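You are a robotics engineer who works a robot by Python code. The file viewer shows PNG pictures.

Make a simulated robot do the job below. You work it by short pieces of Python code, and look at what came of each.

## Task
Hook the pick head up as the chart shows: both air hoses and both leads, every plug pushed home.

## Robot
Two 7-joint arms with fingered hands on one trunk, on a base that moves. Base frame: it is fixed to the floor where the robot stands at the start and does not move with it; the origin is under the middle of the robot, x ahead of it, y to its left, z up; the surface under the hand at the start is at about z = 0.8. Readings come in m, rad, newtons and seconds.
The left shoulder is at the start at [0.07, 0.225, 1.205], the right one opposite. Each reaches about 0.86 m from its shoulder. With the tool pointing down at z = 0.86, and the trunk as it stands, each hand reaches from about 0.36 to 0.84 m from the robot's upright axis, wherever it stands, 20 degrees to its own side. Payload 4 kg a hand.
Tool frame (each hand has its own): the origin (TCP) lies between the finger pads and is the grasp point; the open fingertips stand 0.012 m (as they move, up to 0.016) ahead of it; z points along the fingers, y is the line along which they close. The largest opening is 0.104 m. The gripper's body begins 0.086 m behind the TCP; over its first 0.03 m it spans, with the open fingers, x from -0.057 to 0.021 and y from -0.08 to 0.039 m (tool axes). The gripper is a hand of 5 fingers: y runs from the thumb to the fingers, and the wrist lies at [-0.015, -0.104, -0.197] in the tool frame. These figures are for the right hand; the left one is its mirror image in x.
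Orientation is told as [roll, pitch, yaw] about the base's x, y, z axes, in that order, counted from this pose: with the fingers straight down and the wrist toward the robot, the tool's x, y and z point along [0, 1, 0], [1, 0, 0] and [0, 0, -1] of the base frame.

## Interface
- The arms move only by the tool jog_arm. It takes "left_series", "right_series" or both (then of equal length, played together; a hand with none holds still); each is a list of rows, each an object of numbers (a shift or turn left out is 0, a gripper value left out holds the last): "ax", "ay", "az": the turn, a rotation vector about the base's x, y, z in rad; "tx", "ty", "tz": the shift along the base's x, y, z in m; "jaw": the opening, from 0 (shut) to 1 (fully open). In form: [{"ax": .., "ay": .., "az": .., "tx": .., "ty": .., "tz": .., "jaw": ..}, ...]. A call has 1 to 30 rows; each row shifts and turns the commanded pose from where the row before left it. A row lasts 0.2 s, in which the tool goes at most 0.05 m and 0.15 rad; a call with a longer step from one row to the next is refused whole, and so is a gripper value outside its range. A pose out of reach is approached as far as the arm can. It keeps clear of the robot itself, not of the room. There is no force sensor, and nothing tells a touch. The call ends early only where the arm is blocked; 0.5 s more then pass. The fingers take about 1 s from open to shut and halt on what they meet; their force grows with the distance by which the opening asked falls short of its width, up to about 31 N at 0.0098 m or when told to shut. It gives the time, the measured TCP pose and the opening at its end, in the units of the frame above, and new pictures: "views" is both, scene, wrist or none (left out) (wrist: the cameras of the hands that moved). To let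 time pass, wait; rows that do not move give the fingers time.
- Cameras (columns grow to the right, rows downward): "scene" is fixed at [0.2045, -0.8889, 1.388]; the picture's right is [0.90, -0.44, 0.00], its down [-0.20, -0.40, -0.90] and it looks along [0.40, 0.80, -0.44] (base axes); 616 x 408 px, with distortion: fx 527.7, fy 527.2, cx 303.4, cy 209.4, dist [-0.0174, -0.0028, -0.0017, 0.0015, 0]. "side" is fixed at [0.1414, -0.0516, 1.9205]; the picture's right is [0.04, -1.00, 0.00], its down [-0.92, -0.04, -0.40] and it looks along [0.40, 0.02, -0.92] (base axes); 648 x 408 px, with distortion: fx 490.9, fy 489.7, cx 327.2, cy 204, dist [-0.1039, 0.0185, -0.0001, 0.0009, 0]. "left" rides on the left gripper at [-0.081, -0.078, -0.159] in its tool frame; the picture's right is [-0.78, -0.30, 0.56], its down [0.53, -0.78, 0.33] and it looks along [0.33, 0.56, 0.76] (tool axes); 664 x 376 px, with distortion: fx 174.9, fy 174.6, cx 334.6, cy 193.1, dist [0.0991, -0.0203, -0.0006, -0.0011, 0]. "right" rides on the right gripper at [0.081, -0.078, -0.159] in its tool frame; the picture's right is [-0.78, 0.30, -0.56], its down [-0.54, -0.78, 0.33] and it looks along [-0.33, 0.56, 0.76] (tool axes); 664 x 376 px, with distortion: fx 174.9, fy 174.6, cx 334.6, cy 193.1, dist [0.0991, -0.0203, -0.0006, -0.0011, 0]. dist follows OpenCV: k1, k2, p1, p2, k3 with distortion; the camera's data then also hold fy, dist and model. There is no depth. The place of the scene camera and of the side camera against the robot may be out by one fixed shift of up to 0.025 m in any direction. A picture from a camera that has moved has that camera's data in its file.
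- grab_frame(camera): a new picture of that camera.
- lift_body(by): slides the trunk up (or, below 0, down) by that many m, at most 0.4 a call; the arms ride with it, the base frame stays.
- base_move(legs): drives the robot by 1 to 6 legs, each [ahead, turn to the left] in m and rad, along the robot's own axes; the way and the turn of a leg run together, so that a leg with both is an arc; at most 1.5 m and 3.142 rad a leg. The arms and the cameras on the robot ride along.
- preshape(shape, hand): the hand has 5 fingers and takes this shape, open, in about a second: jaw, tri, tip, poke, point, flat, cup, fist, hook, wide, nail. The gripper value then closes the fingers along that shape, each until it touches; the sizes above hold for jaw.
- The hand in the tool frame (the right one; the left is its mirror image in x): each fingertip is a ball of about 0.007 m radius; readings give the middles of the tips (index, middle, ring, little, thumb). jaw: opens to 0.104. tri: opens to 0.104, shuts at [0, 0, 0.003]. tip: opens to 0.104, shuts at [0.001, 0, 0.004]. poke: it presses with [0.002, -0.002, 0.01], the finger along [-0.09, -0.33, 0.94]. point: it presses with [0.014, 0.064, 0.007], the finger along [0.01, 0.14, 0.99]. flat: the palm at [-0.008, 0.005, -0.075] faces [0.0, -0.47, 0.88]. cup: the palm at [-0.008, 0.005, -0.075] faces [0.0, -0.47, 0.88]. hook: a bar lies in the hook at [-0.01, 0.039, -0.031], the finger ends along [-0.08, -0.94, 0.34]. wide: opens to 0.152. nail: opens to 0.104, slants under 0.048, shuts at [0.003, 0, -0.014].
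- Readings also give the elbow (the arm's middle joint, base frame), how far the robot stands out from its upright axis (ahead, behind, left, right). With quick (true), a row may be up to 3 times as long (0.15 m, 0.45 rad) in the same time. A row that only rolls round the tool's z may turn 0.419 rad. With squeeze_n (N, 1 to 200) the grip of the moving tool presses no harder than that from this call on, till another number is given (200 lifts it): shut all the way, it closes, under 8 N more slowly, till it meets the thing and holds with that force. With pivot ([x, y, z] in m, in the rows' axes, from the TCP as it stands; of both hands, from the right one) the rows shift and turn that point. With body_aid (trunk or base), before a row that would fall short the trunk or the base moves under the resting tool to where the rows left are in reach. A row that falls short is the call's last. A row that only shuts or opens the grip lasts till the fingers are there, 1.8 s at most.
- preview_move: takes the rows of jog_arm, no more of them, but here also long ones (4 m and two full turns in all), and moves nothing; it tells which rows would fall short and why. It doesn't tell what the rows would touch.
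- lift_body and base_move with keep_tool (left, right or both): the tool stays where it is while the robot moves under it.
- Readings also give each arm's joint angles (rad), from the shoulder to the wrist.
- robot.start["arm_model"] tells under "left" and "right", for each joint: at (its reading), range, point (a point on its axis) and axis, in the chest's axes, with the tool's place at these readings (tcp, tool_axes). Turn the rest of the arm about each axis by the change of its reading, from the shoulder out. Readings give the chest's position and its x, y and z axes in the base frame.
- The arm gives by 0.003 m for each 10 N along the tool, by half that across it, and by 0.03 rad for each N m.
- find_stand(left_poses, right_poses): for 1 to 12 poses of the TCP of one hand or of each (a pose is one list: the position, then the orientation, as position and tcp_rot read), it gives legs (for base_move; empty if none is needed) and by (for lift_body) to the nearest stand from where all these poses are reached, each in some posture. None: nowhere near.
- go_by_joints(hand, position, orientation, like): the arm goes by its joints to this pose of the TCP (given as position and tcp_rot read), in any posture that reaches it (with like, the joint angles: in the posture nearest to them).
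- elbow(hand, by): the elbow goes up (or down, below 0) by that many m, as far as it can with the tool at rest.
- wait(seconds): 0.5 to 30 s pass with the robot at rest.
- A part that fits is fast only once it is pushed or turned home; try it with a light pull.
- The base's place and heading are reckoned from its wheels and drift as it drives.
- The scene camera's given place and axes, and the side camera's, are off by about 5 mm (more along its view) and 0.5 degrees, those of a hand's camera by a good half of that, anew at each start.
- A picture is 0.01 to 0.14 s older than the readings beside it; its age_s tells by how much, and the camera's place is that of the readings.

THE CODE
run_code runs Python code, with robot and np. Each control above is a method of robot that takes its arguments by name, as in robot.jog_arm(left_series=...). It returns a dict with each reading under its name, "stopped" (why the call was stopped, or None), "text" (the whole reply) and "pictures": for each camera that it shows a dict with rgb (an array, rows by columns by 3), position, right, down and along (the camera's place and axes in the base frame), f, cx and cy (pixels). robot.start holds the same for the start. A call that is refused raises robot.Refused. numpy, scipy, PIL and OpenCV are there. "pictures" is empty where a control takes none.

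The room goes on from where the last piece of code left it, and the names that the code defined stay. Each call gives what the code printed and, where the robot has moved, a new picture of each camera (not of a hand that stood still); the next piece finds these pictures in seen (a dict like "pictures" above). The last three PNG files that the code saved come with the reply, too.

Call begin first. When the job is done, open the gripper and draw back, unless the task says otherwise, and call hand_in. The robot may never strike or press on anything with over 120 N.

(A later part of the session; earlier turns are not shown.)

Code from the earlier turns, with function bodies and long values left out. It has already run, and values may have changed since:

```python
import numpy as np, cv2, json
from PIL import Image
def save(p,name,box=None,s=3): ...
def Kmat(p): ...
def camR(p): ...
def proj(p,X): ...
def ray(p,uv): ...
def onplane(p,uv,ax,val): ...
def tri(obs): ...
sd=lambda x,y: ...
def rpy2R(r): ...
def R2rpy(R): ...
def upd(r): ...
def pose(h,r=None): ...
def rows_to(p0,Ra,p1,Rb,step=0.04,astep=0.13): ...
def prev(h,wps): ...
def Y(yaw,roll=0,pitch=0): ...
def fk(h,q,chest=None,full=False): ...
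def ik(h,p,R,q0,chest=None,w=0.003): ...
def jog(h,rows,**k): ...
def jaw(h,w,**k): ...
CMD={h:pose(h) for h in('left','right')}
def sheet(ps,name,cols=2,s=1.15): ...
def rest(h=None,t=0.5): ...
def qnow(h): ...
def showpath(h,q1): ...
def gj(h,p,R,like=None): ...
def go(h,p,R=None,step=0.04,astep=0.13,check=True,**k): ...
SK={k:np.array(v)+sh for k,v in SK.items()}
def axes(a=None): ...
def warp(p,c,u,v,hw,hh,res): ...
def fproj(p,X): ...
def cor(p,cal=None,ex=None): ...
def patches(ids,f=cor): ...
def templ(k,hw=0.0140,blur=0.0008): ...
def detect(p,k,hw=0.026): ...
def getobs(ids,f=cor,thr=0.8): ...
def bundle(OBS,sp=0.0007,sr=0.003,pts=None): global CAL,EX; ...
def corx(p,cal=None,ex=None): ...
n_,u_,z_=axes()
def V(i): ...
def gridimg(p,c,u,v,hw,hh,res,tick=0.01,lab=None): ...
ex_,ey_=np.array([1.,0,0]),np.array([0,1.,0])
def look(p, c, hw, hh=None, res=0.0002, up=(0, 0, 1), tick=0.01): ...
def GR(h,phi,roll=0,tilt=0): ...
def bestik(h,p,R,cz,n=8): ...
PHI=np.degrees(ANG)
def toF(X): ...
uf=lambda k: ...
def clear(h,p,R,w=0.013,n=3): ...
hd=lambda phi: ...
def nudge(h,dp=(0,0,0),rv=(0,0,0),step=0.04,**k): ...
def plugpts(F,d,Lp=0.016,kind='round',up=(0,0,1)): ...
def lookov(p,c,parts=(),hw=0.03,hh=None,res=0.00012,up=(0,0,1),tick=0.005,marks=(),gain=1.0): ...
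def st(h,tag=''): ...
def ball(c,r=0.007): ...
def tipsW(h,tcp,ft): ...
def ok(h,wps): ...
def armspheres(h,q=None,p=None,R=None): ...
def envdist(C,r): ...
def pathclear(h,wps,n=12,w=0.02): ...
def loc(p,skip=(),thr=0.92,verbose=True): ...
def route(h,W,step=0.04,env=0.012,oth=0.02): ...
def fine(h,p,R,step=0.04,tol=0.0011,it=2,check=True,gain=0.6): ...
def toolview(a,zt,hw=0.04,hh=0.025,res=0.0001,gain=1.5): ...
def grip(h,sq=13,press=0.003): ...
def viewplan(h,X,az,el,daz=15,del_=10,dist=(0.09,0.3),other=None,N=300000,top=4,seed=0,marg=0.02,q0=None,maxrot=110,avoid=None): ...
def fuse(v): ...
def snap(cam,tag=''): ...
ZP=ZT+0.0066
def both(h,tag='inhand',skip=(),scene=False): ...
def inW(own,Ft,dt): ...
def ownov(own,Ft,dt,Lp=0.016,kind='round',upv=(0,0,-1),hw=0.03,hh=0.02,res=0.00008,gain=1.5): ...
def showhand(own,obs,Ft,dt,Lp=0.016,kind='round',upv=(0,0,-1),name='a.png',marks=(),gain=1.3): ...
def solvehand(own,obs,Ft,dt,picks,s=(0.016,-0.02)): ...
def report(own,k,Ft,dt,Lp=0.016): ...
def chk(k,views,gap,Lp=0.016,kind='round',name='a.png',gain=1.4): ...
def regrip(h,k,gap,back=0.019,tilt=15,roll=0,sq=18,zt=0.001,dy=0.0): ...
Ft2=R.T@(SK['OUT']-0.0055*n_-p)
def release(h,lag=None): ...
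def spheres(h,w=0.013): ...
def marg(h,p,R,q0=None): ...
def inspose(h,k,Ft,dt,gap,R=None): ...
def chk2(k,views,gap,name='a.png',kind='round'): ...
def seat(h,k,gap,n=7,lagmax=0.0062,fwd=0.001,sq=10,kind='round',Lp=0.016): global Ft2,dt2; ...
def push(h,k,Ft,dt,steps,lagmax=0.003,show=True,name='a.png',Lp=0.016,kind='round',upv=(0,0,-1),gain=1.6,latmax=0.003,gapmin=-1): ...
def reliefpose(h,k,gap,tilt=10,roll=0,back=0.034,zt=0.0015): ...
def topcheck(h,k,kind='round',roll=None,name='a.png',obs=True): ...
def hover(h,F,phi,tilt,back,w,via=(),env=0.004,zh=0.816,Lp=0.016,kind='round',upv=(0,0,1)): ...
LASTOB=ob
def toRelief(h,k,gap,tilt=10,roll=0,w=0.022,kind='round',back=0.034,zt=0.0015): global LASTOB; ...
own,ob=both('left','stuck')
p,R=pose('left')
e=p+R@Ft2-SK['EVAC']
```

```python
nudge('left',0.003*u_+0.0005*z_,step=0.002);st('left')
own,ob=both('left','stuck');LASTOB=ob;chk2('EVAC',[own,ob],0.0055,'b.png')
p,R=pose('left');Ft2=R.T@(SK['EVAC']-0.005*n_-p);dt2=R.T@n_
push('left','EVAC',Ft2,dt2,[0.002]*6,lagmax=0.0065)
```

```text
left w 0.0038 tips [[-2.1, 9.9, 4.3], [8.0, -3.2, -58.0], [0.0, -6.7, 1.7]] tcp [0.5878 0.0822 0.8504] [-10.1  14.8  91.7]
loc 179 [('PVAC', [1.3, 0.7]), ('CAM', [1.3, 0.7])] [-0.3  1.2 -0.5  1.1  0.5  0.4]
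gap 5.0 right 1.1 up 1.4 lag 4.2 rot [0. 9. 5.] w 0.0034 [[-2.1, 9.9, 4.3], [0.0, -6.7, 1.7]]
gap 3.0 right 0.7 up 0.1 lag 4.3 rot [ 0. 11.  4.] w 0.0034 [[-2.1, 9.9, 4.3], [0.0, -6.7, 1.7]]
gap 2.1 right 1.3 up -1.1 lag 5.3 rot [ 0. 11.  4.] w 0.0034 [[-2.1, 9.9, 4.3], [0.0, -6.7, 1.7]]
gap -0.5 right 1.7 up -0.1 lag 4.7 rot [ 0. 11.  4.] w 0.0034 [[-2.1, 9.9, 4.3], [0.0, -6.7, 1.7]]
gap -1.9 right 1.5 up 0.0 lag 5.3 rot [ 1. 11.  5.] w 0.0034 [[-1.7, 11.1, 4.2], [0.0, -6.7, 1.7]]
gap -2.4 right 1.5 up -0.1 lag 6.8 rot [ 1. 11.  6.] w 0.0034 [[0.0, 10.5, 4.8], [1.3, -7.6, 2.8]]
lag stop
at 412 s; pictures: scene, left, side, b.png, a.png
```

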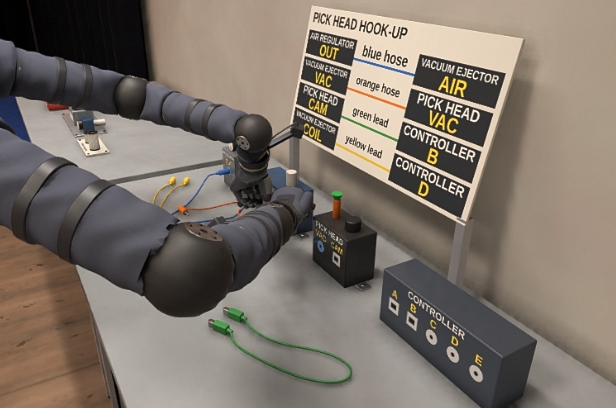

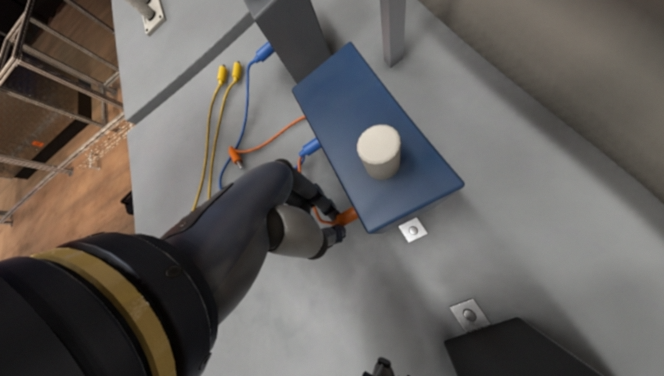

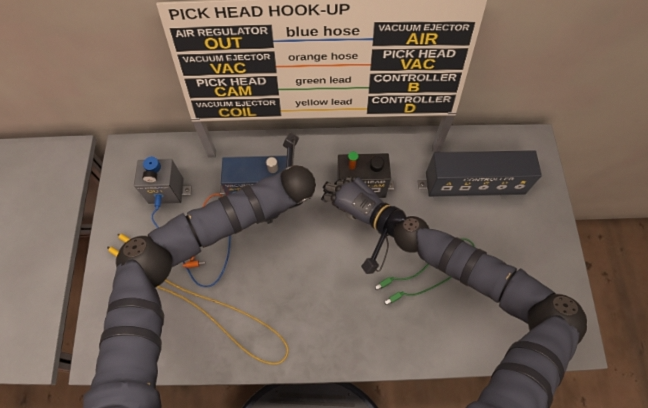

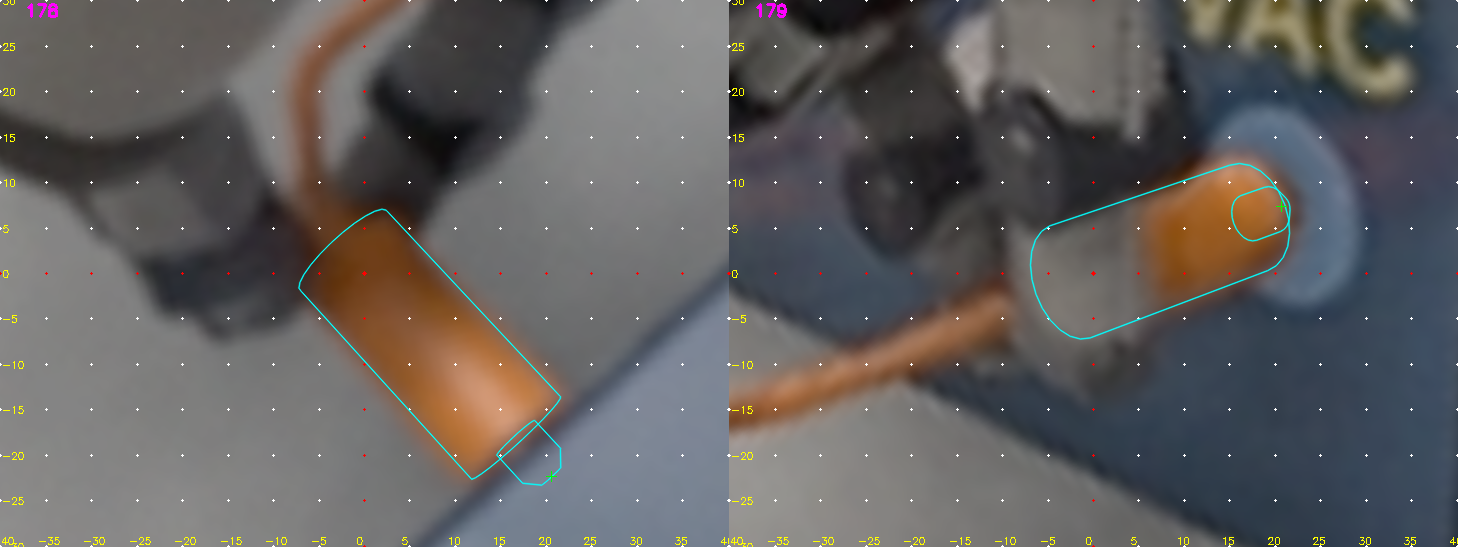

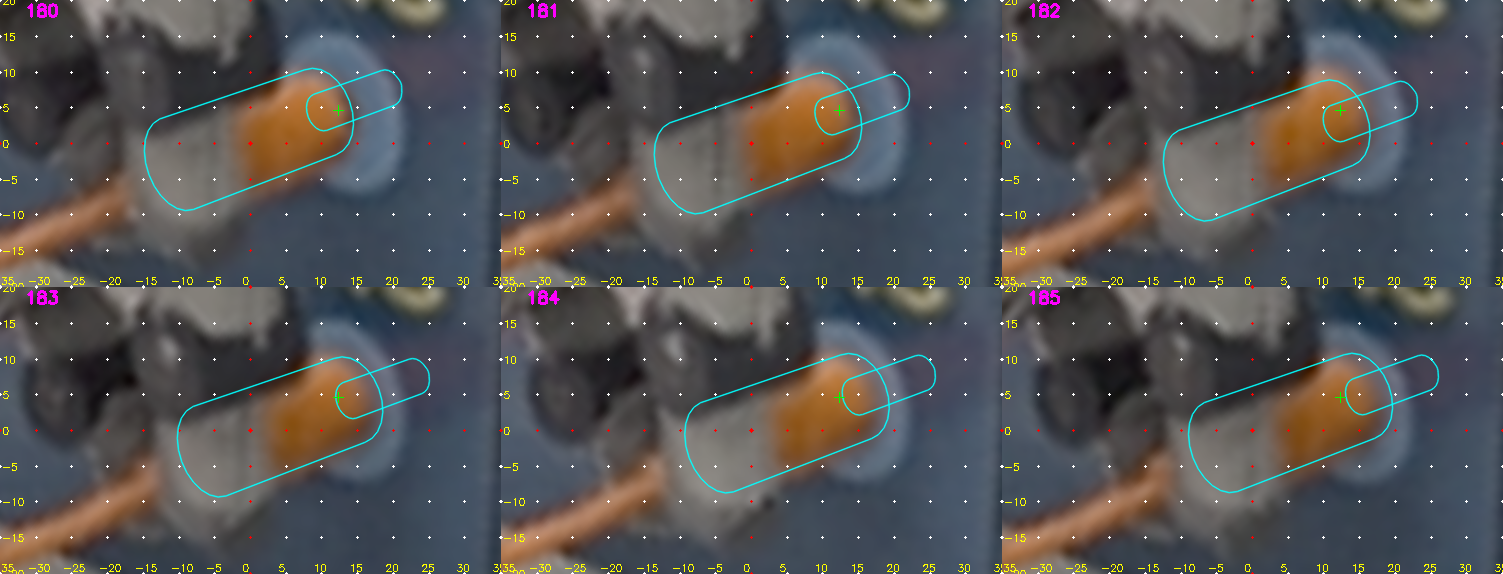

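```python
push('left','EVAC',Ft2,dt2,[0.001],lagmax=0.009,show=False)
release('left');nudge('left',0.015*z_,step=0.01)
topcheck('left','EVAC')
```

```text
gap -1.5 right 1.1 up -0.0 lag 8.7 rot [ 1. 13.  6.] w 0.0034 [[0.0, 10.5, 4.8], [1.3, -7.6, 2.8]]
released left w 0.0243 tips [[0.4, 19.0, 4.5], [8.9, -4.0, -46.8], [-0.2, -20.4, 2.1]] tcp [0.5942 0.0798 0.8514] [-10.3  14.8  91.4]
loc 187 [('COIL', [1.3, 0.1]), ('PVAC', [0.9, 0.2]), ('CAM', [0.8, 0.2])] [-0.2  0.8 -0.1  0.8  0.2  0.8]
loc 186 [] [0. 0. 0. 0. 0. 0.]
at 417 s; pictures: scene, left, side, a.png
```

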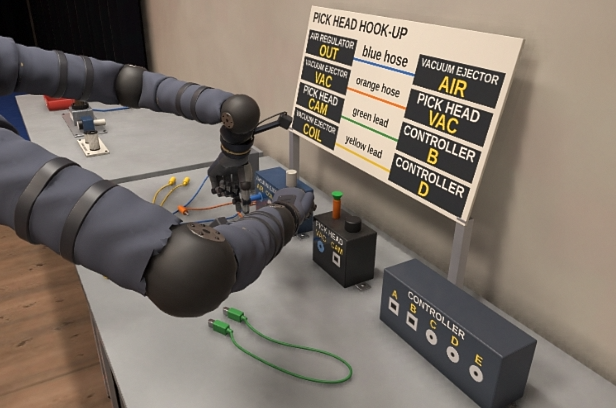

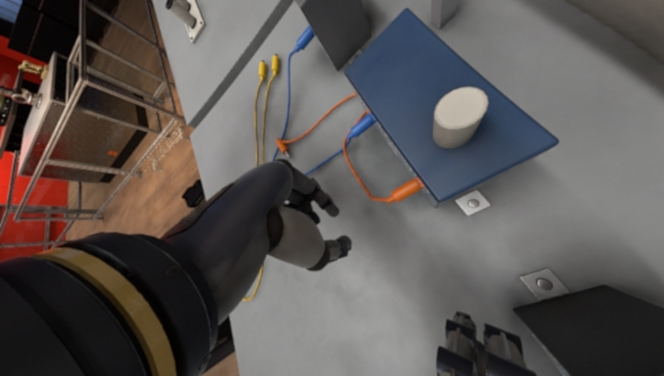

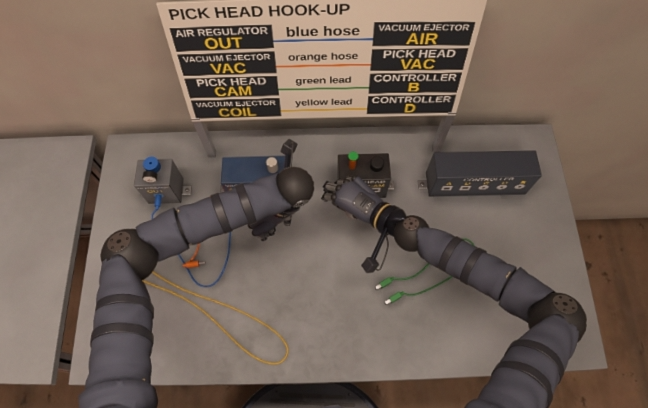

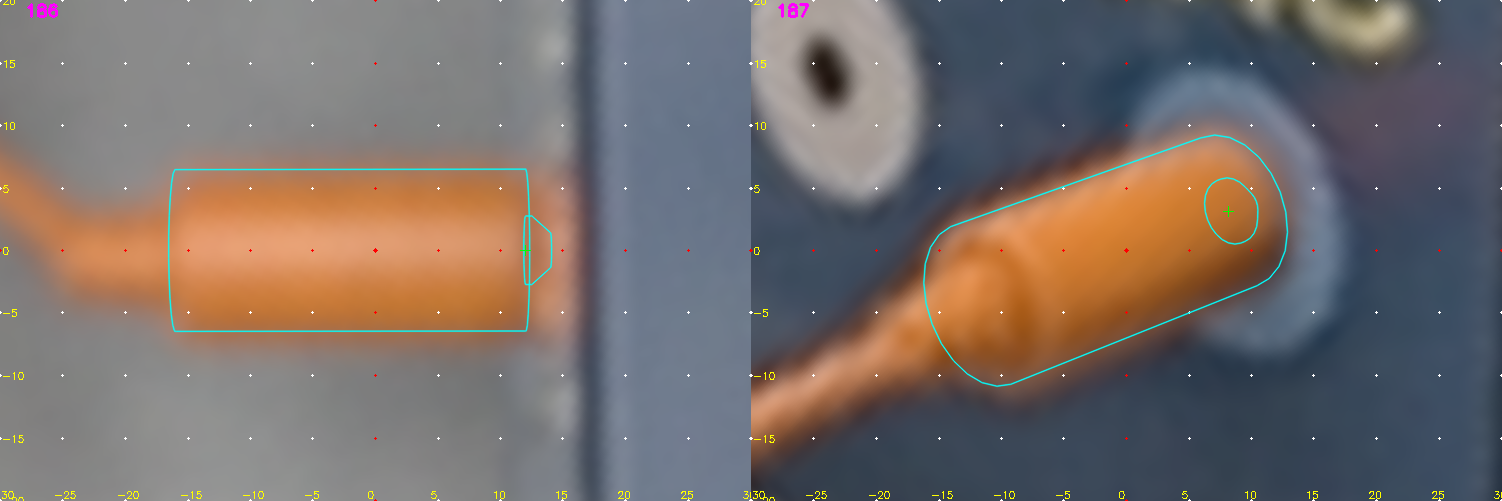

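```python
route('right',[([0.55,-0.15,0.93],Y(40,0,-30))])
route('left',[([0.52,0.15,0.93],GR('left',PHI,-10,0)),([0.52,0.36,0.92],Y(5,0,-5))])
rest();a=snap('left','loc');s_=snap('side','loc');print(qnow('left'))
route('right',[([0.54,0.12,0.92],Y(45,0,-15))])
rest();b=snap('right','loc')
sheet([gridimg(loc(x),[0.47,0.28,ZP],-ey_,ex_,0.05,0.05,0.0002) for x in(a,b,s_)],'a.png',3,1)
sheet([lookov(V(x['id']),[0.56,0.19,0.84],(),0.11,0.08,0.0003,tick=0.02) for x in(a,b)],'b.png',2,1)
```

```text
route right 0.021 0.072 ok
right at [ 0.5499 -0.1482  0.9279] [  0.5 -29.8  40. ] err mm [-0.1  1.8 -2.1] mrad [3. 7. 5.] elb [0.2374, -0.5073, 1.1665] w 0.0078
route left 0.05 0.146 ok
left at [0.5206 0.151  0.9279] [ 0.1 10.  94. ] err mm [ 0.6  1.  -2.1] mrad [0. 1. 0.] elb [0.3741, 0.3567, 1.194] w 0.0243
left at [0.5205 0.362  0.9174] [-0.  -5.4  5. ] err mm [ 0.5  2.  -2.6] mrad [ 1. -7.  1.] elb [0.1607, 0.5416, 1.2107] w 0.0243
[ 1.686  1.34  -2.04   2.039  0.703 -0.82   1.199]
route right 0.059 0.139 ok
right at [0.5416 0.1237 0.9198] [  0.1 -14.9  45.3] err mm [ 1.6  3.7 -0.2] mrad [0. 3. 6.] elb [0.3984, -0.2727, 1.2156] w 0.0078
loc 188 [('COIL', [-1.3, -0.2])] [-0.1 -0.6  0.3 -1.9 -0.4 -1.6]
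loc 190 [] [0. 0. 0. 0. 0. 0.]
loc 189 [('COIL', [0.0, -0.1]), ('PVAC', [0.0, -0.3]), ('CAM', [-0.1, 0.3]), ('B', [-0.0, -0.7]), ('C', [0.0, 0.3]), ('D', [0.2, -0.3]), ('E', [-0.1, -0.2])] [0. 0. 0. 0. 0. 0.]
at 426 s; pictures: scene, right, left, side, a.png, b.png
```

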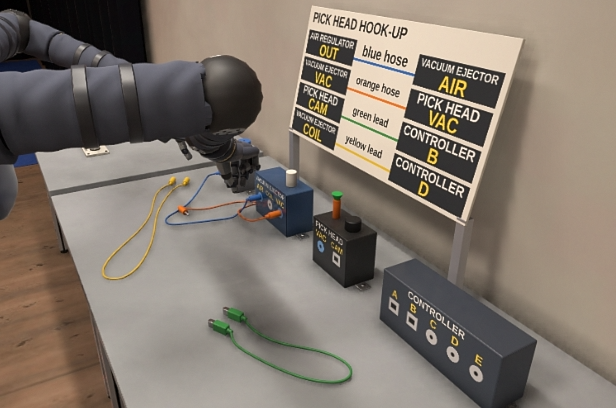

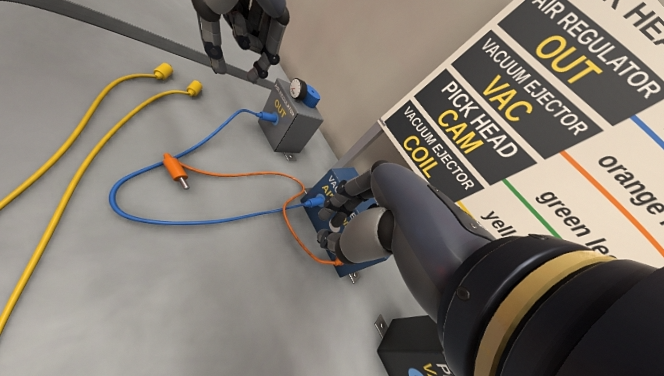

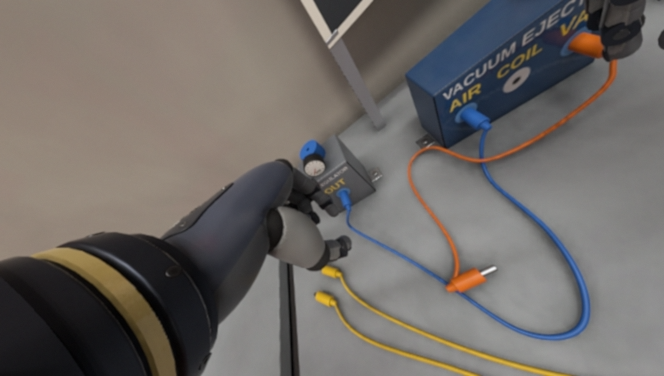

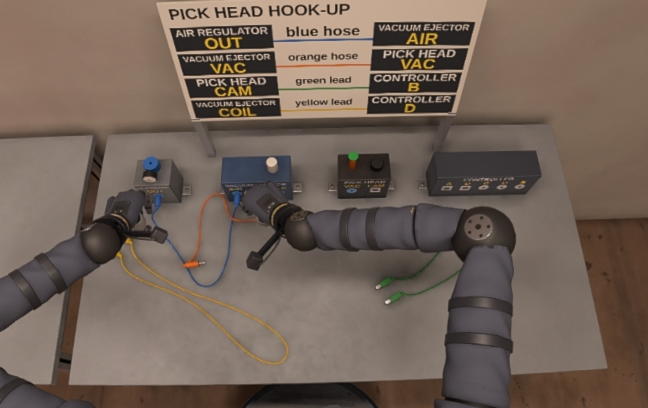

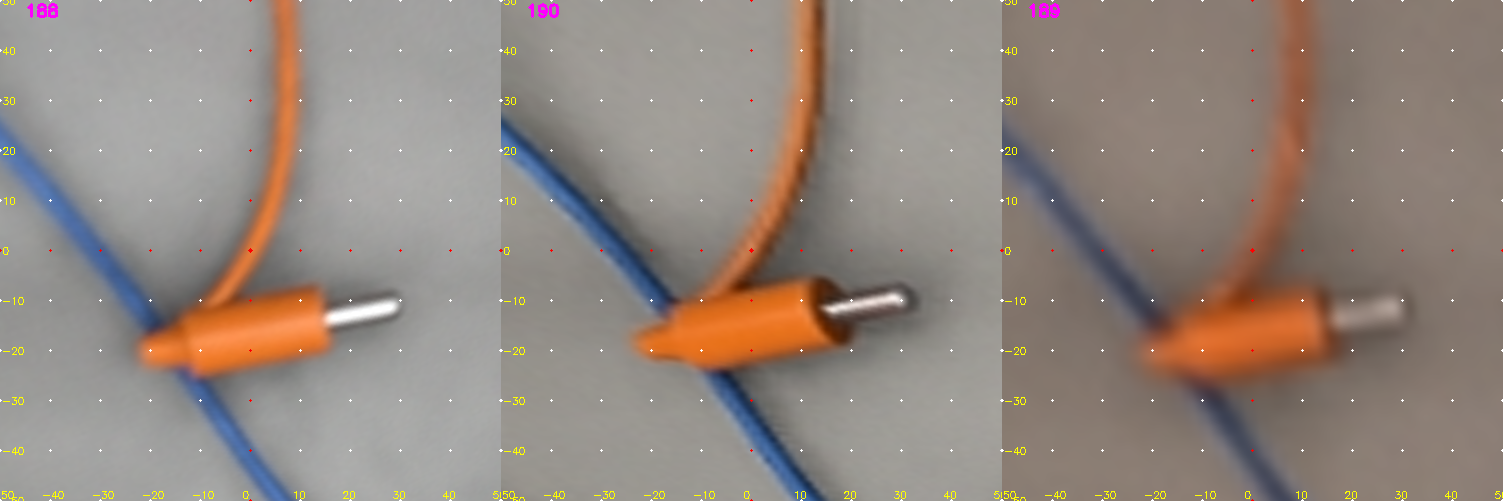

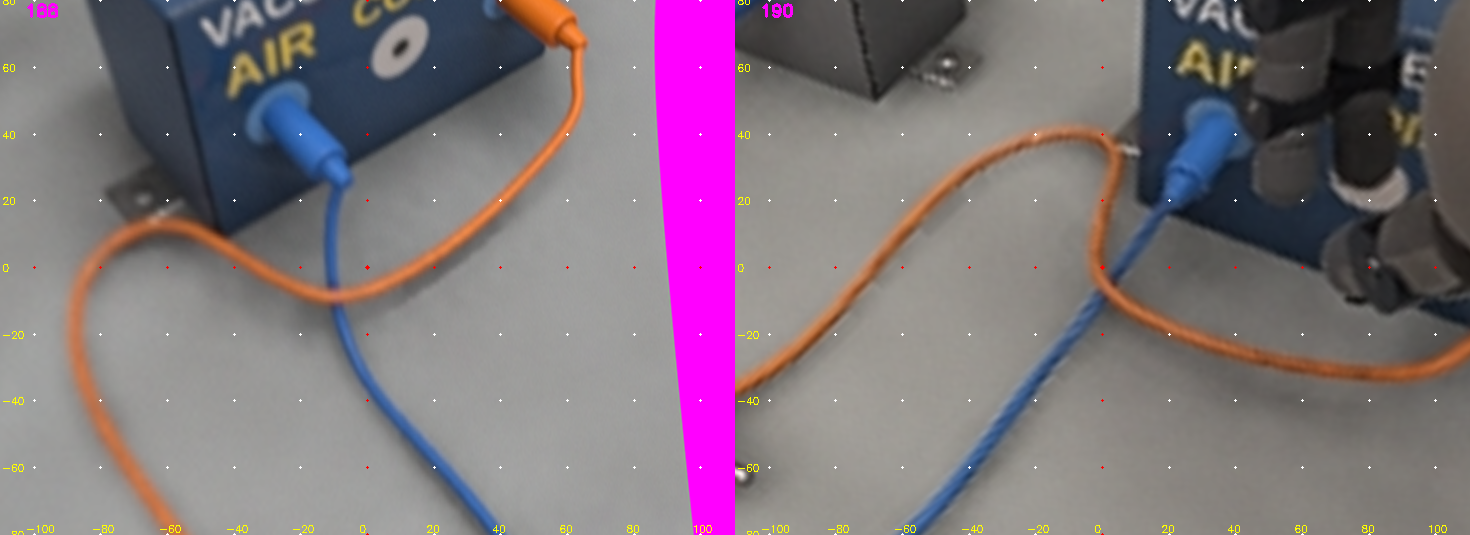

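```python
route('right',[([0.55,-0.18,0.93],Y(30,0,-25))])
F=np.array([0.4565,0.265,ZP+0.0005]);phi=280.5
tg,R=hover('left',F,phi,0,0.0065,0.0205,zh=0.817)
```

```text
route right 0.059 0.14 ok
right at [ 0.5524 -0.1787  0.932 ] [  0.1 -24.7  30.4] err mm [2.4 1.3 2. ] mrad [-2.  5.  8.] elb [0.2374, -0.5103, 1.1927] w 0.0078
tg [0.4553 0.2714 0.8129] [(-0.4, 'table', 'idx'), (124.4, 'reg', 'idx3'), (125.7, 'knob', 'lit2'), (132.1, 'ej', 'idx3')]
ok
route left 0.032 0.31 ok
left at [0.4569 0.275  0.8812] [-0.  -0.3 10.4] err mm [1.6 3.6 1.2] mrad [ 1. -5. -1.] elb [0.2108, 0.5251, 1.1961] w 0.0231
left at [0.4581 0.2733 0.8469] [ 0.  -0.2 10.3] err mm [2.8 1.9 1.9] mrad [ 1. -3. -3.] elb [0.22, 0.5178, 1.1772] w 0.0231
[ 1.438  1.138 -2.03   2.187  0.442 -1.094  1.66 ]
left fine [0.4552 0.2722 0.8313] err [-0.1  0.8 -0.7] [ 1. -3. -3.] elb [0.225, 0.5137, 1.1709]
left fine [0.4553 0.2706 0.8166] err [-0.  -0.8 -0.4] [ 1. -3. -1.] elb [0.2327, 0.5109, 1.1678]
 left w 0.0231 tips [[-1.7, 16.7, 5.0], [8.9, -4.0, -46.8], [0.4, -18.3, 2.8]] tcp [0.4553 0.2706 0.8168] [ 0.  -0.2 10.4]
at 435 s; pictures: scene, right, left, side, a.png
```

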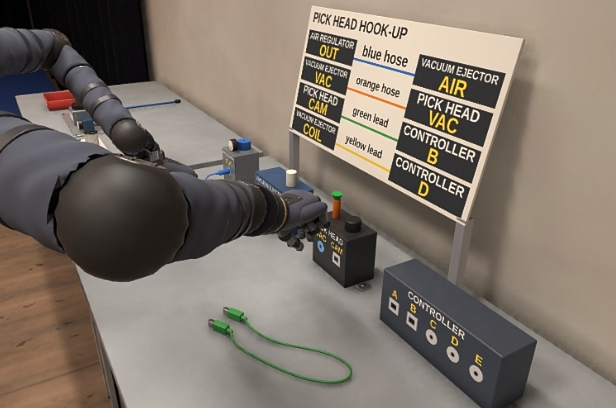

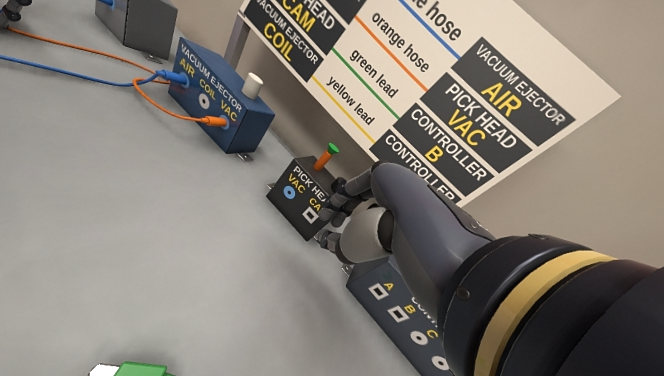

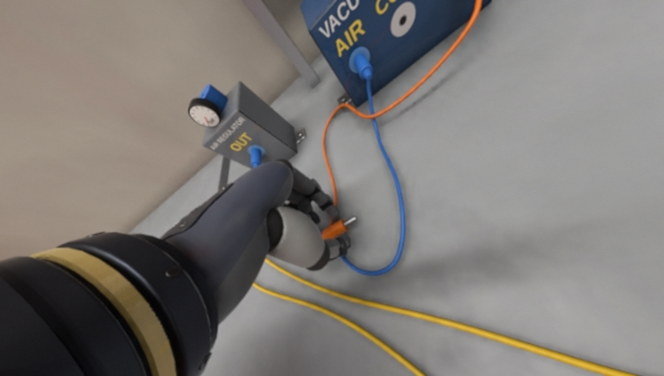

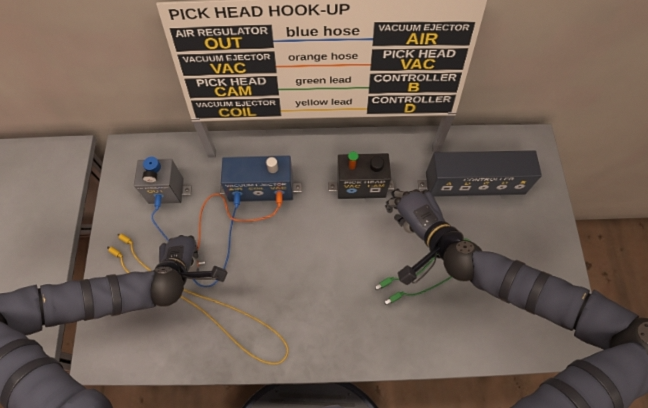

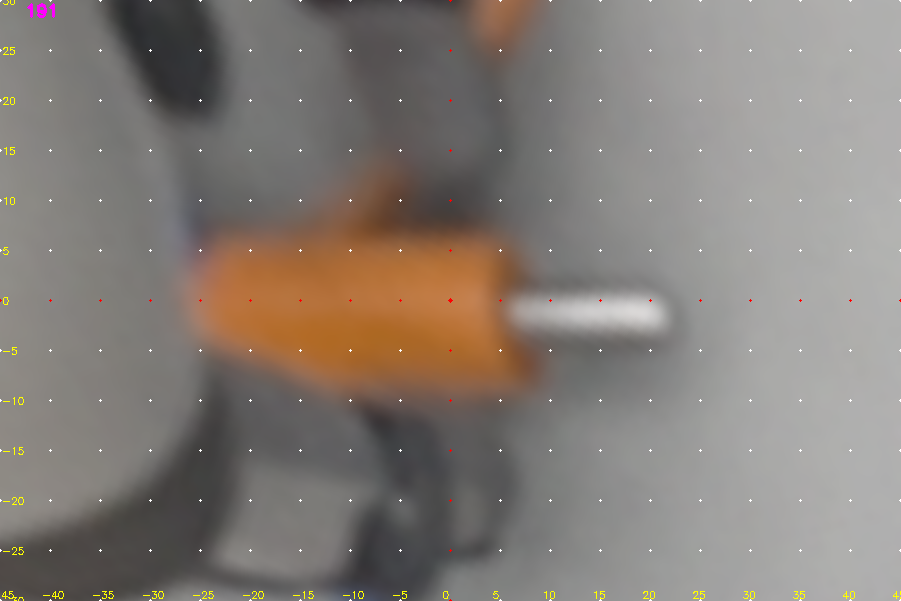

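```python
nudge('left',0.001*hd(phi)-0.001*hd(phi+90));jaw('left',0.016);st('left')
grip('left',sq=11)
rest();a=snap('left');Image.fromarray(toolview(a,0.004,0.045,0.03)).save('a.png')
```

```text
left w 0.0137 tips [[-2.3, 6.9, 1.6], [9.2, -3.9, -52.3], [-1.3, -7.9, 0.9]] tcp [0.455  0.2695 0.8197] [ 0.  -0.3 10.3]
contact cmd 0.8095 left w 0.0153 tips [[-0.9, 13.9, 4.1], [9.2, -4.1, -49.3], [-0.9, -14.0, 1.7]] tcp [0.4558 0.2706 0.8117] [-0.2 -0.2 10.7]
4N left w 0.0134 tips [[-1.3, 11.5, 4.0], [7.5, -2.5, -52.2], [0.4, -13.2, 2.2]] tcp [0.456  0.2705 0.8118] [-0.2 -0.2 10.7]
press left w 0.0133 tips [[-1.3, 11.5, 4.0], [8.3, -3.2, -54.7], [0.4, -13.2, 2.2]] tcp [0.456  0.2701 0.8119] [-0.3 -0.2 10.5]
sq left w 0.013 tips [[-0.5, 11.0, 3.7], [8.0, -3.0, -58.0], [-0.3, -12.3, 2.1]] tcp [0.4563 0.2699 0.8117] [-0.3 -0.2 10.5]
lifted left w 0.013 tips [[-0.5, 11.0, 3.7], [7.9, -1.8, -58.1], [-0.3, -12.3, 2.1]] tcp [0.4546 0.2687 0.8274] [-0.2  0.1 10.5]
at 444 s; pictures: scene, left, side, a.png
```

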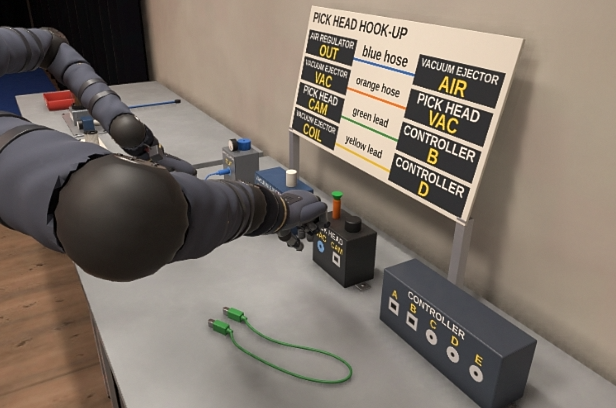

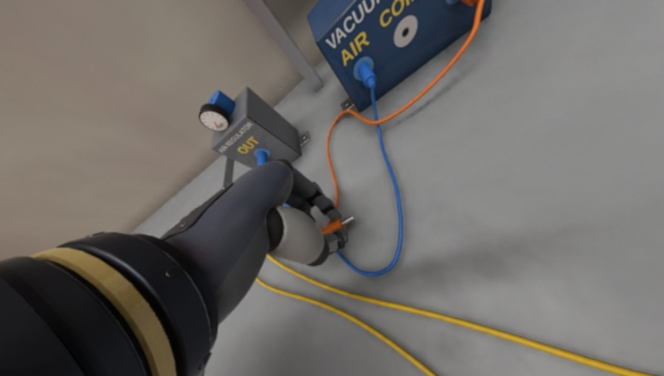

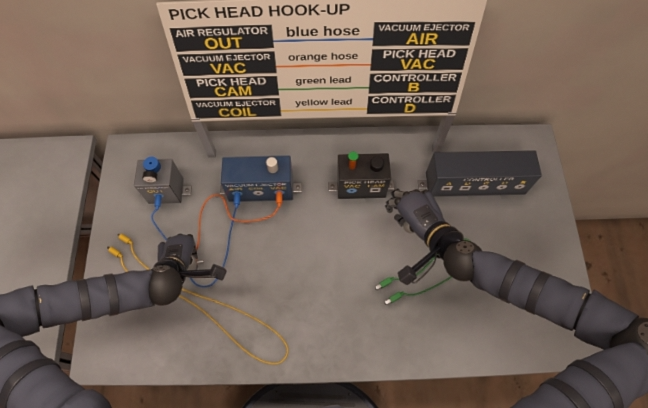

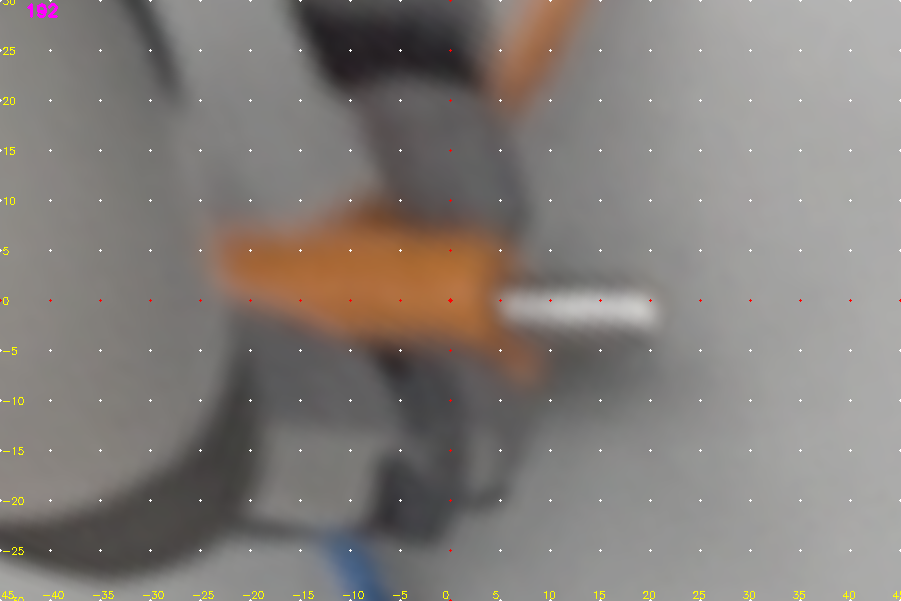

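```python
print([((t,ro),marg('left',SK['PVAC']-0.02*n_,GR('left',PHI,-ro,t))) for t in(5,12) for ro in(20,30,40,50)])
route('right',[([0.54,-0.38,0.95],Y(20,0,-25))])
W=[([0.45,0.26,0.885],GR('left',280.5)),([0.44,0.10,0.89],GR('left',285)),([0.45,-0.10,0.87],GR('left',290))]
route('left',W,step=0.015);st('left');print(qnow('left'))
```

```text
[((5, 20), 0.0), ((5, 30), 0.22), ((5, 40), 0.34), ((5, 50), 0.42), ((12, 20), 0.12), ((12, 30), 0.26), ((12, 40), 0.36), ((12, 50), 0.45)]
route right 0.073 0.313 ok
right at [ 0.5426 -0.3803  0.9523] [  0.2 -25.   20.4] err mm [ 2.6 -0.3  2.3] mrad [4. 1. 9.] elb [0.116, -0.5505, 1.2166] w 0.0078
route left 0.015 0.106 ok
left at [0.4504 0.2613 0.8842] [-0.2  0.  10.5] err mm [ 0.4  1.3 -0.8] mrad [-4. -1.  1.] elb [0.2172, 0.518, 1.1957] w 0.013
left at [0.4397 0.0995 0.8871] [-0.1  0.1 15.1] err mm [-0.3 -0.5 -2.9] mrad [-2.  0.  1.] elb [0.3511, 0.3904, 1.159] w 0.013
left at [ 0.4511 -0.1005  0.8701] [-0.2  0.1 20.3] err mm [ 1.1 -0.5  0.1] mrad [-4.  1.  5.] elb [0.3847, 0.1837, 1.1122] w 0.013
 left w 0.013 tips [[-0.5, 11.0, 3.7], [7.9, -1.8, -58.1], [-0.3, -12.3, 2.1]] tcp [ 0.4511 -0.1005  0.8701] [-0.2  0.1 20.3]
[ 1.285 -0.065 -1.737  1.646  0.714 -1.778  2.082]
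at 453 s; pictures: scene, right, left, side
```

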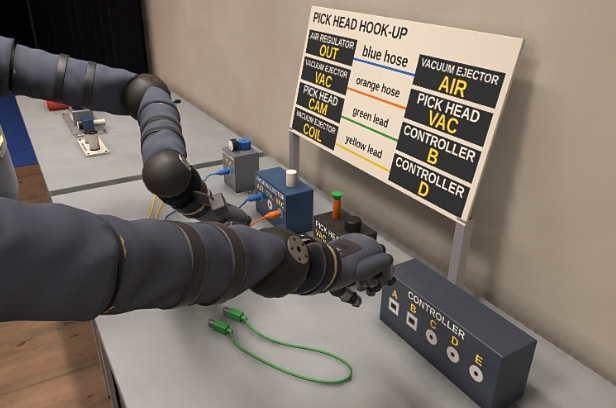

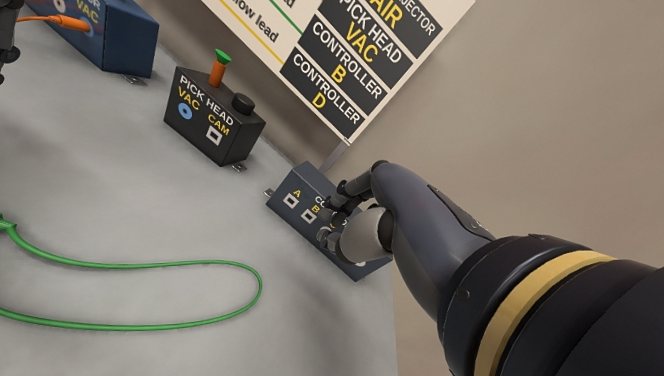

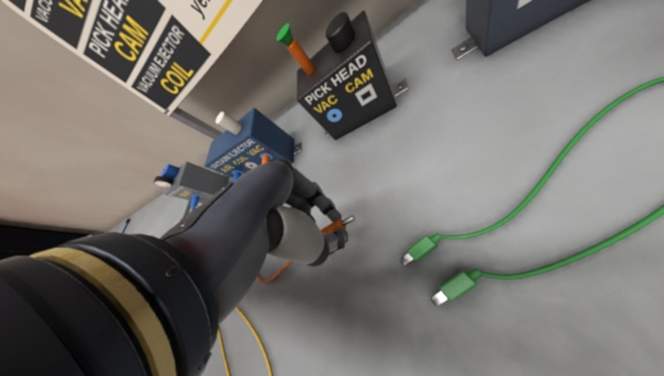

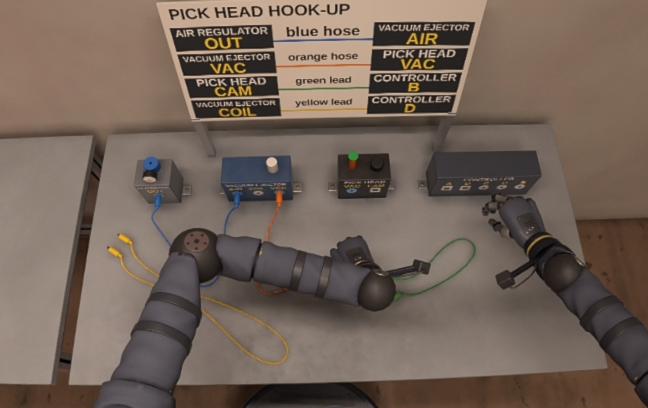

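```python
def setdown(h,xy,phi,z=0.8145,w=0.024,tilt=0,roll=0):
    R=GR(h,phi,roll,tilt)
    route(h,[([xy[0],xy[1],0.84],R)],step=0.015)
    fine(h,[xy[0],xy[1],z],R,step=0.008)
    jaw(h,w,squeeze_n=200);nudge(h,[0,0,0.02],step=0.01);rest(t=1);st(h)
setdown('left',[0.50,-0.07],320)
a=snap('left');loc(a);Image.fromarray(gridimg(V(a['id']),[0.5,-0.07,ZP],-ey_,ex_,0.05,0.04,0.00012)).save('a.png')
```

```text
route left 0.027 0.105 ok
left at [ 0.4986 -0.0694  0.8407] [-0.1  0.2 50.1] err mm [-1.4  0.6  0.7] mrad [-4.  1.  2.] elb [0.3667, 0.1643, 1.0779] w 0.013
left fine [ 0.4999 -0.0696  0.8135] err [-0.1  0.4 -1. ] [-2.  1.  1.] elb [0.3613, 0.1609, 1.0668]
 left w 0.0242 tips [[0.0, 19.1, 3.5], [9.2, -3.6, -47.9], [0.5, -20.4, 2.5]] tcp [ 0.4998 -0.0698  0.8331] [-0.1  0.3 50. ]
loc 193 [('PVAC', [-0.4, -0.6]), ('CAM', [-0.4, -0.6])] [ 0.1 -0.4  0.4 -0.4 -1.  -0.2]
at 460 s; pictures: scene, left, side, a.png
```

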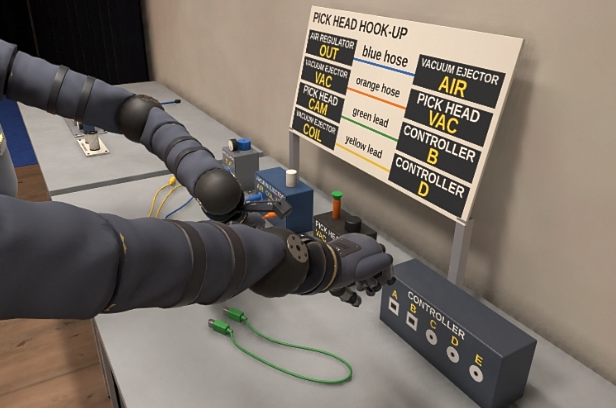

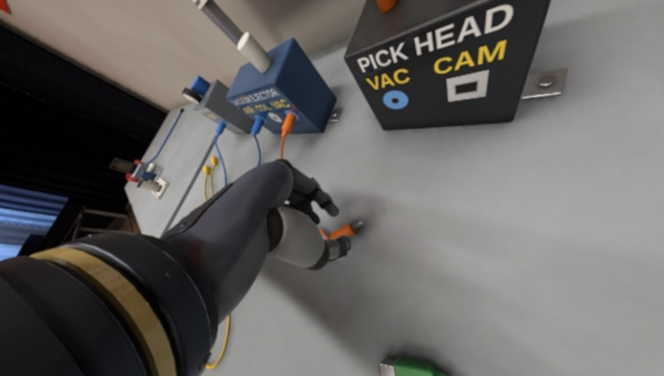

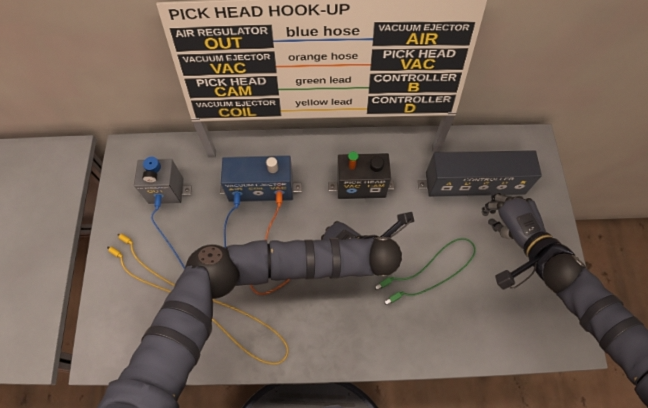

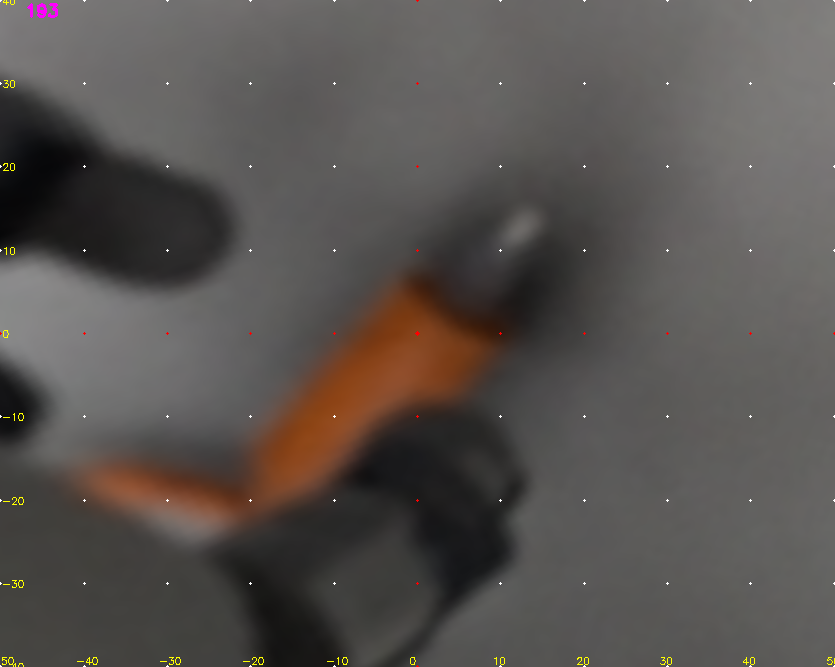

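```python
F=np.array([0.5035,-0.0753,ZP]);phi=321
R=GR('left',phi,0,8);tg=F-0.016*hd(phi)-0.0035*R[:,2]
print(ok('left',[([tg[0],tg[1],0.833],R),([tg[0],tg[1],0.806],R)]))
fine('left',[tg[0],tg[1],0.833],R,step=0.01);fine('left',[tg[0],tg[1],0.816],R,step=0.006)
rest();a=snap('left','pick');st('left')
Image.fromarray(gridimg(cor(a),np.r_[a['tcp'][0][:2],F[2]],hd(phi),hd(phi+90),0.045,0.03,0.0001,0.005)).save('a.png')
```

```text
ok
left fine [ 0.4928 -0.0656  0.8344] err [ 2.1 -0.7  1.4] [-3. -2. -2.] elb [0.3658, 0.1875, 1.0699]
left fine [ 0.4925 -0.0644  0.8159] err [ 1.8  0.5 -0.1] [-2. -0. -2.] elb [0.3609, 0.1851, 1.0619]
 left w 0.0242 tips [[0.0, 19.1, 3.5], [9.2, -3.6, -47.9], [0.5, -20.4, 2.5]] tcp [ 0.4925 -0.0645  0.8162] [-8.2  0.1 50.9]
at 464 s; pictures: scene, left, side, a.png
```

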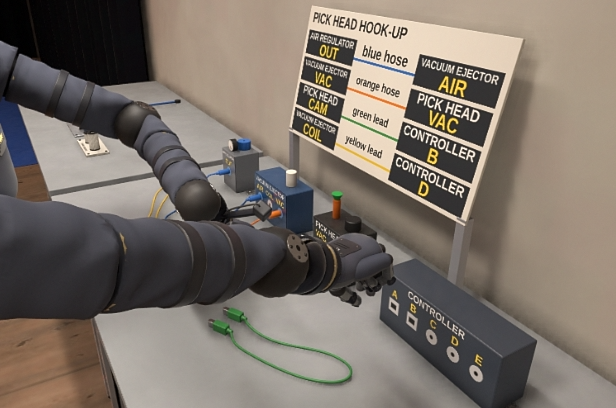

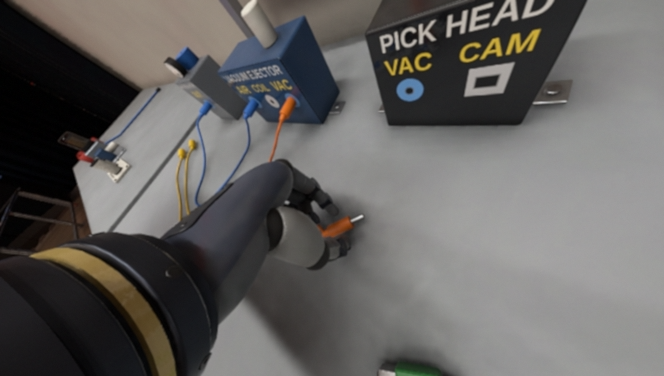

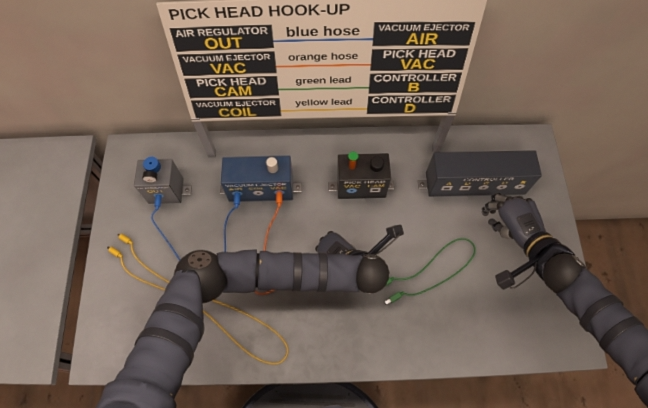

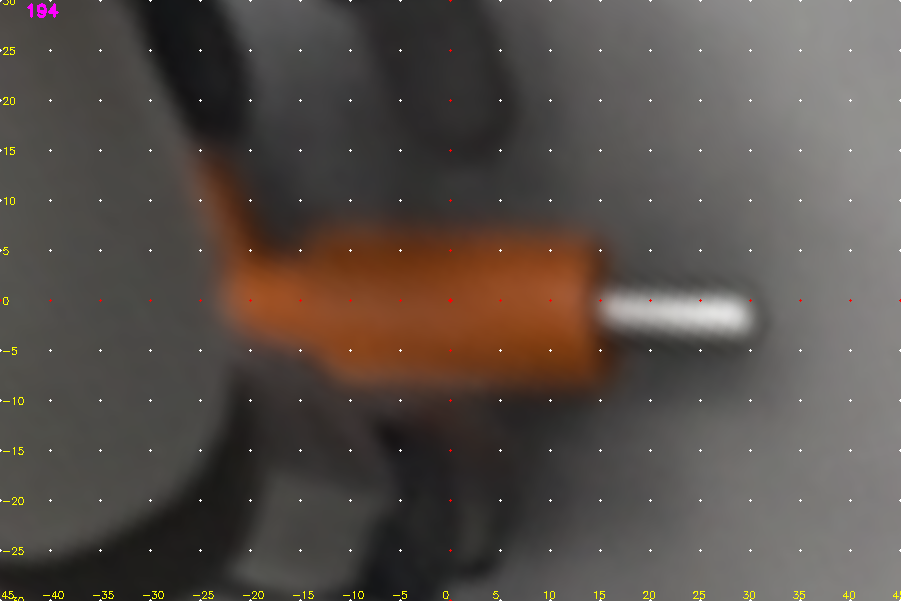

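```python
nudge('left',-0.001*hd(phi));grip('left',sq=12)
R=GR('left',PHI,-35,8)
route('left',[([0.51,-0.07,0.86],GR('left',335,-20,8)),(SK['PVAC']-0.075*n_+0.005*z_,R)],step=0.015);st('left');print(qnow('left'))
route('right',[([0.57,-0.30,0.92],Y(45,-5,-33)),([0.615,-0.225,0.885],Y(58,-10,-35))])
own,ob=both('left');print(V(ob['id'])['position'])
Ft=np.array([-0.016,-0.001,0.007]);dt=np.array([-1,-0.01,0.15])
showhand(own,[ob],Ft,dt)
```

```text
contact cmd 0.8100 left w 0.0245 tips [[0.0, 19.1, 3.5], [9.2, -3.6, -47.9], [0.5, -20.4, 2.5]] tcp [ 0.4914 -0.0641  0.8127] [-8.2  0.1 50.9]
4N left w 0.006 tips [[-0.8, 11.3, 3.6], [8.6, -4.3, -50.7], [-0.8, -13.1, 4.6]] tcp [ 0.4897 -0.0648  0.8126] [-8.2  0.2 50.9]
press left w 0.0057 tips [[-0.8, 11.3, 3.6], [8.9, -3.4, -54.0], [-0.8, -13.1, 4.6]] tcp [ 0.4897 -0.065   0.8126] [-8.4  0.2 50.9]
sq left w 0.0065 tips [[-1.1, 9.6, 4.5], [9.0, -3.4, -57.1], [-0.4, -13.0, 3.3]] tcp [ 0.4895 -0.0653  0.8124] [-8.4  0.3 50.9]
lifted left w 0.0065 tips [[-2.0, 10.1, 4.0], [8.9, -2.3, -59.7], [-0.4, -13.0, 3.3]] tcp [ 0.4916 -0.0623  0.8275] [-8.1  0.2 50.9]
route left 0.015 0.171 ok
left at [ 0.5113 -0.0692  0.8603] [-8.4 20.1 62.3] err mm [1.3 0.8 0.3] mrad [-4.  5.  2.] elb [0.3657, 0.2189, 1.06] w 0.0065
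left at [ 0.5647 -0.0905  0.8543] [-10.   34.5  88.1] err mm [ 0.9  1.  -0.7] mrad [ 1. -4. -1.] elb [0.3583, 0.2021, 1.0473] w 0.0067
 left w 0.0067 tips [[-2.0, 10.1, 4.0], [8.9, -2.3, -59.7], [-1.6, -12.5, 3.0]] tcp [ 0.5647 -0.0905  0.8543] [-10.   34.5  88.1]
[ 1.04  -0.019 -1.208  1.199  0.794 -1.653  2.709]
route right 0.03 0.099 ok
right at [ 0.57   -0.3026  0.9198] [ -4.8 -32.4  45.4] err mm [ 0.  -2.6 -0.2] mrad [-5.  9.  8.] elb [0.1924, -0.5309, 1.2089] w 0.0078
right at [ 0.6167 -0.2272  0.8853] [ -9.9 -34.4  57.9] err mm [ 1.7 -2.2  0.3] mrad [-7.  7.  0.] elb [0.2647, -0.4878, 1.17] w 0.0078
loc 196 [('PVAC', [1.4, 0.2]), ('CAM', [1.1, 0.2]), ('A', [0.5, 0.4])] [-0.6  0.5  0.   1.3  0.4  1. ]
[ 0.4501 -0.2949  0.9612]
at 478 s; pictures: scene, right, left, side, a.png
```

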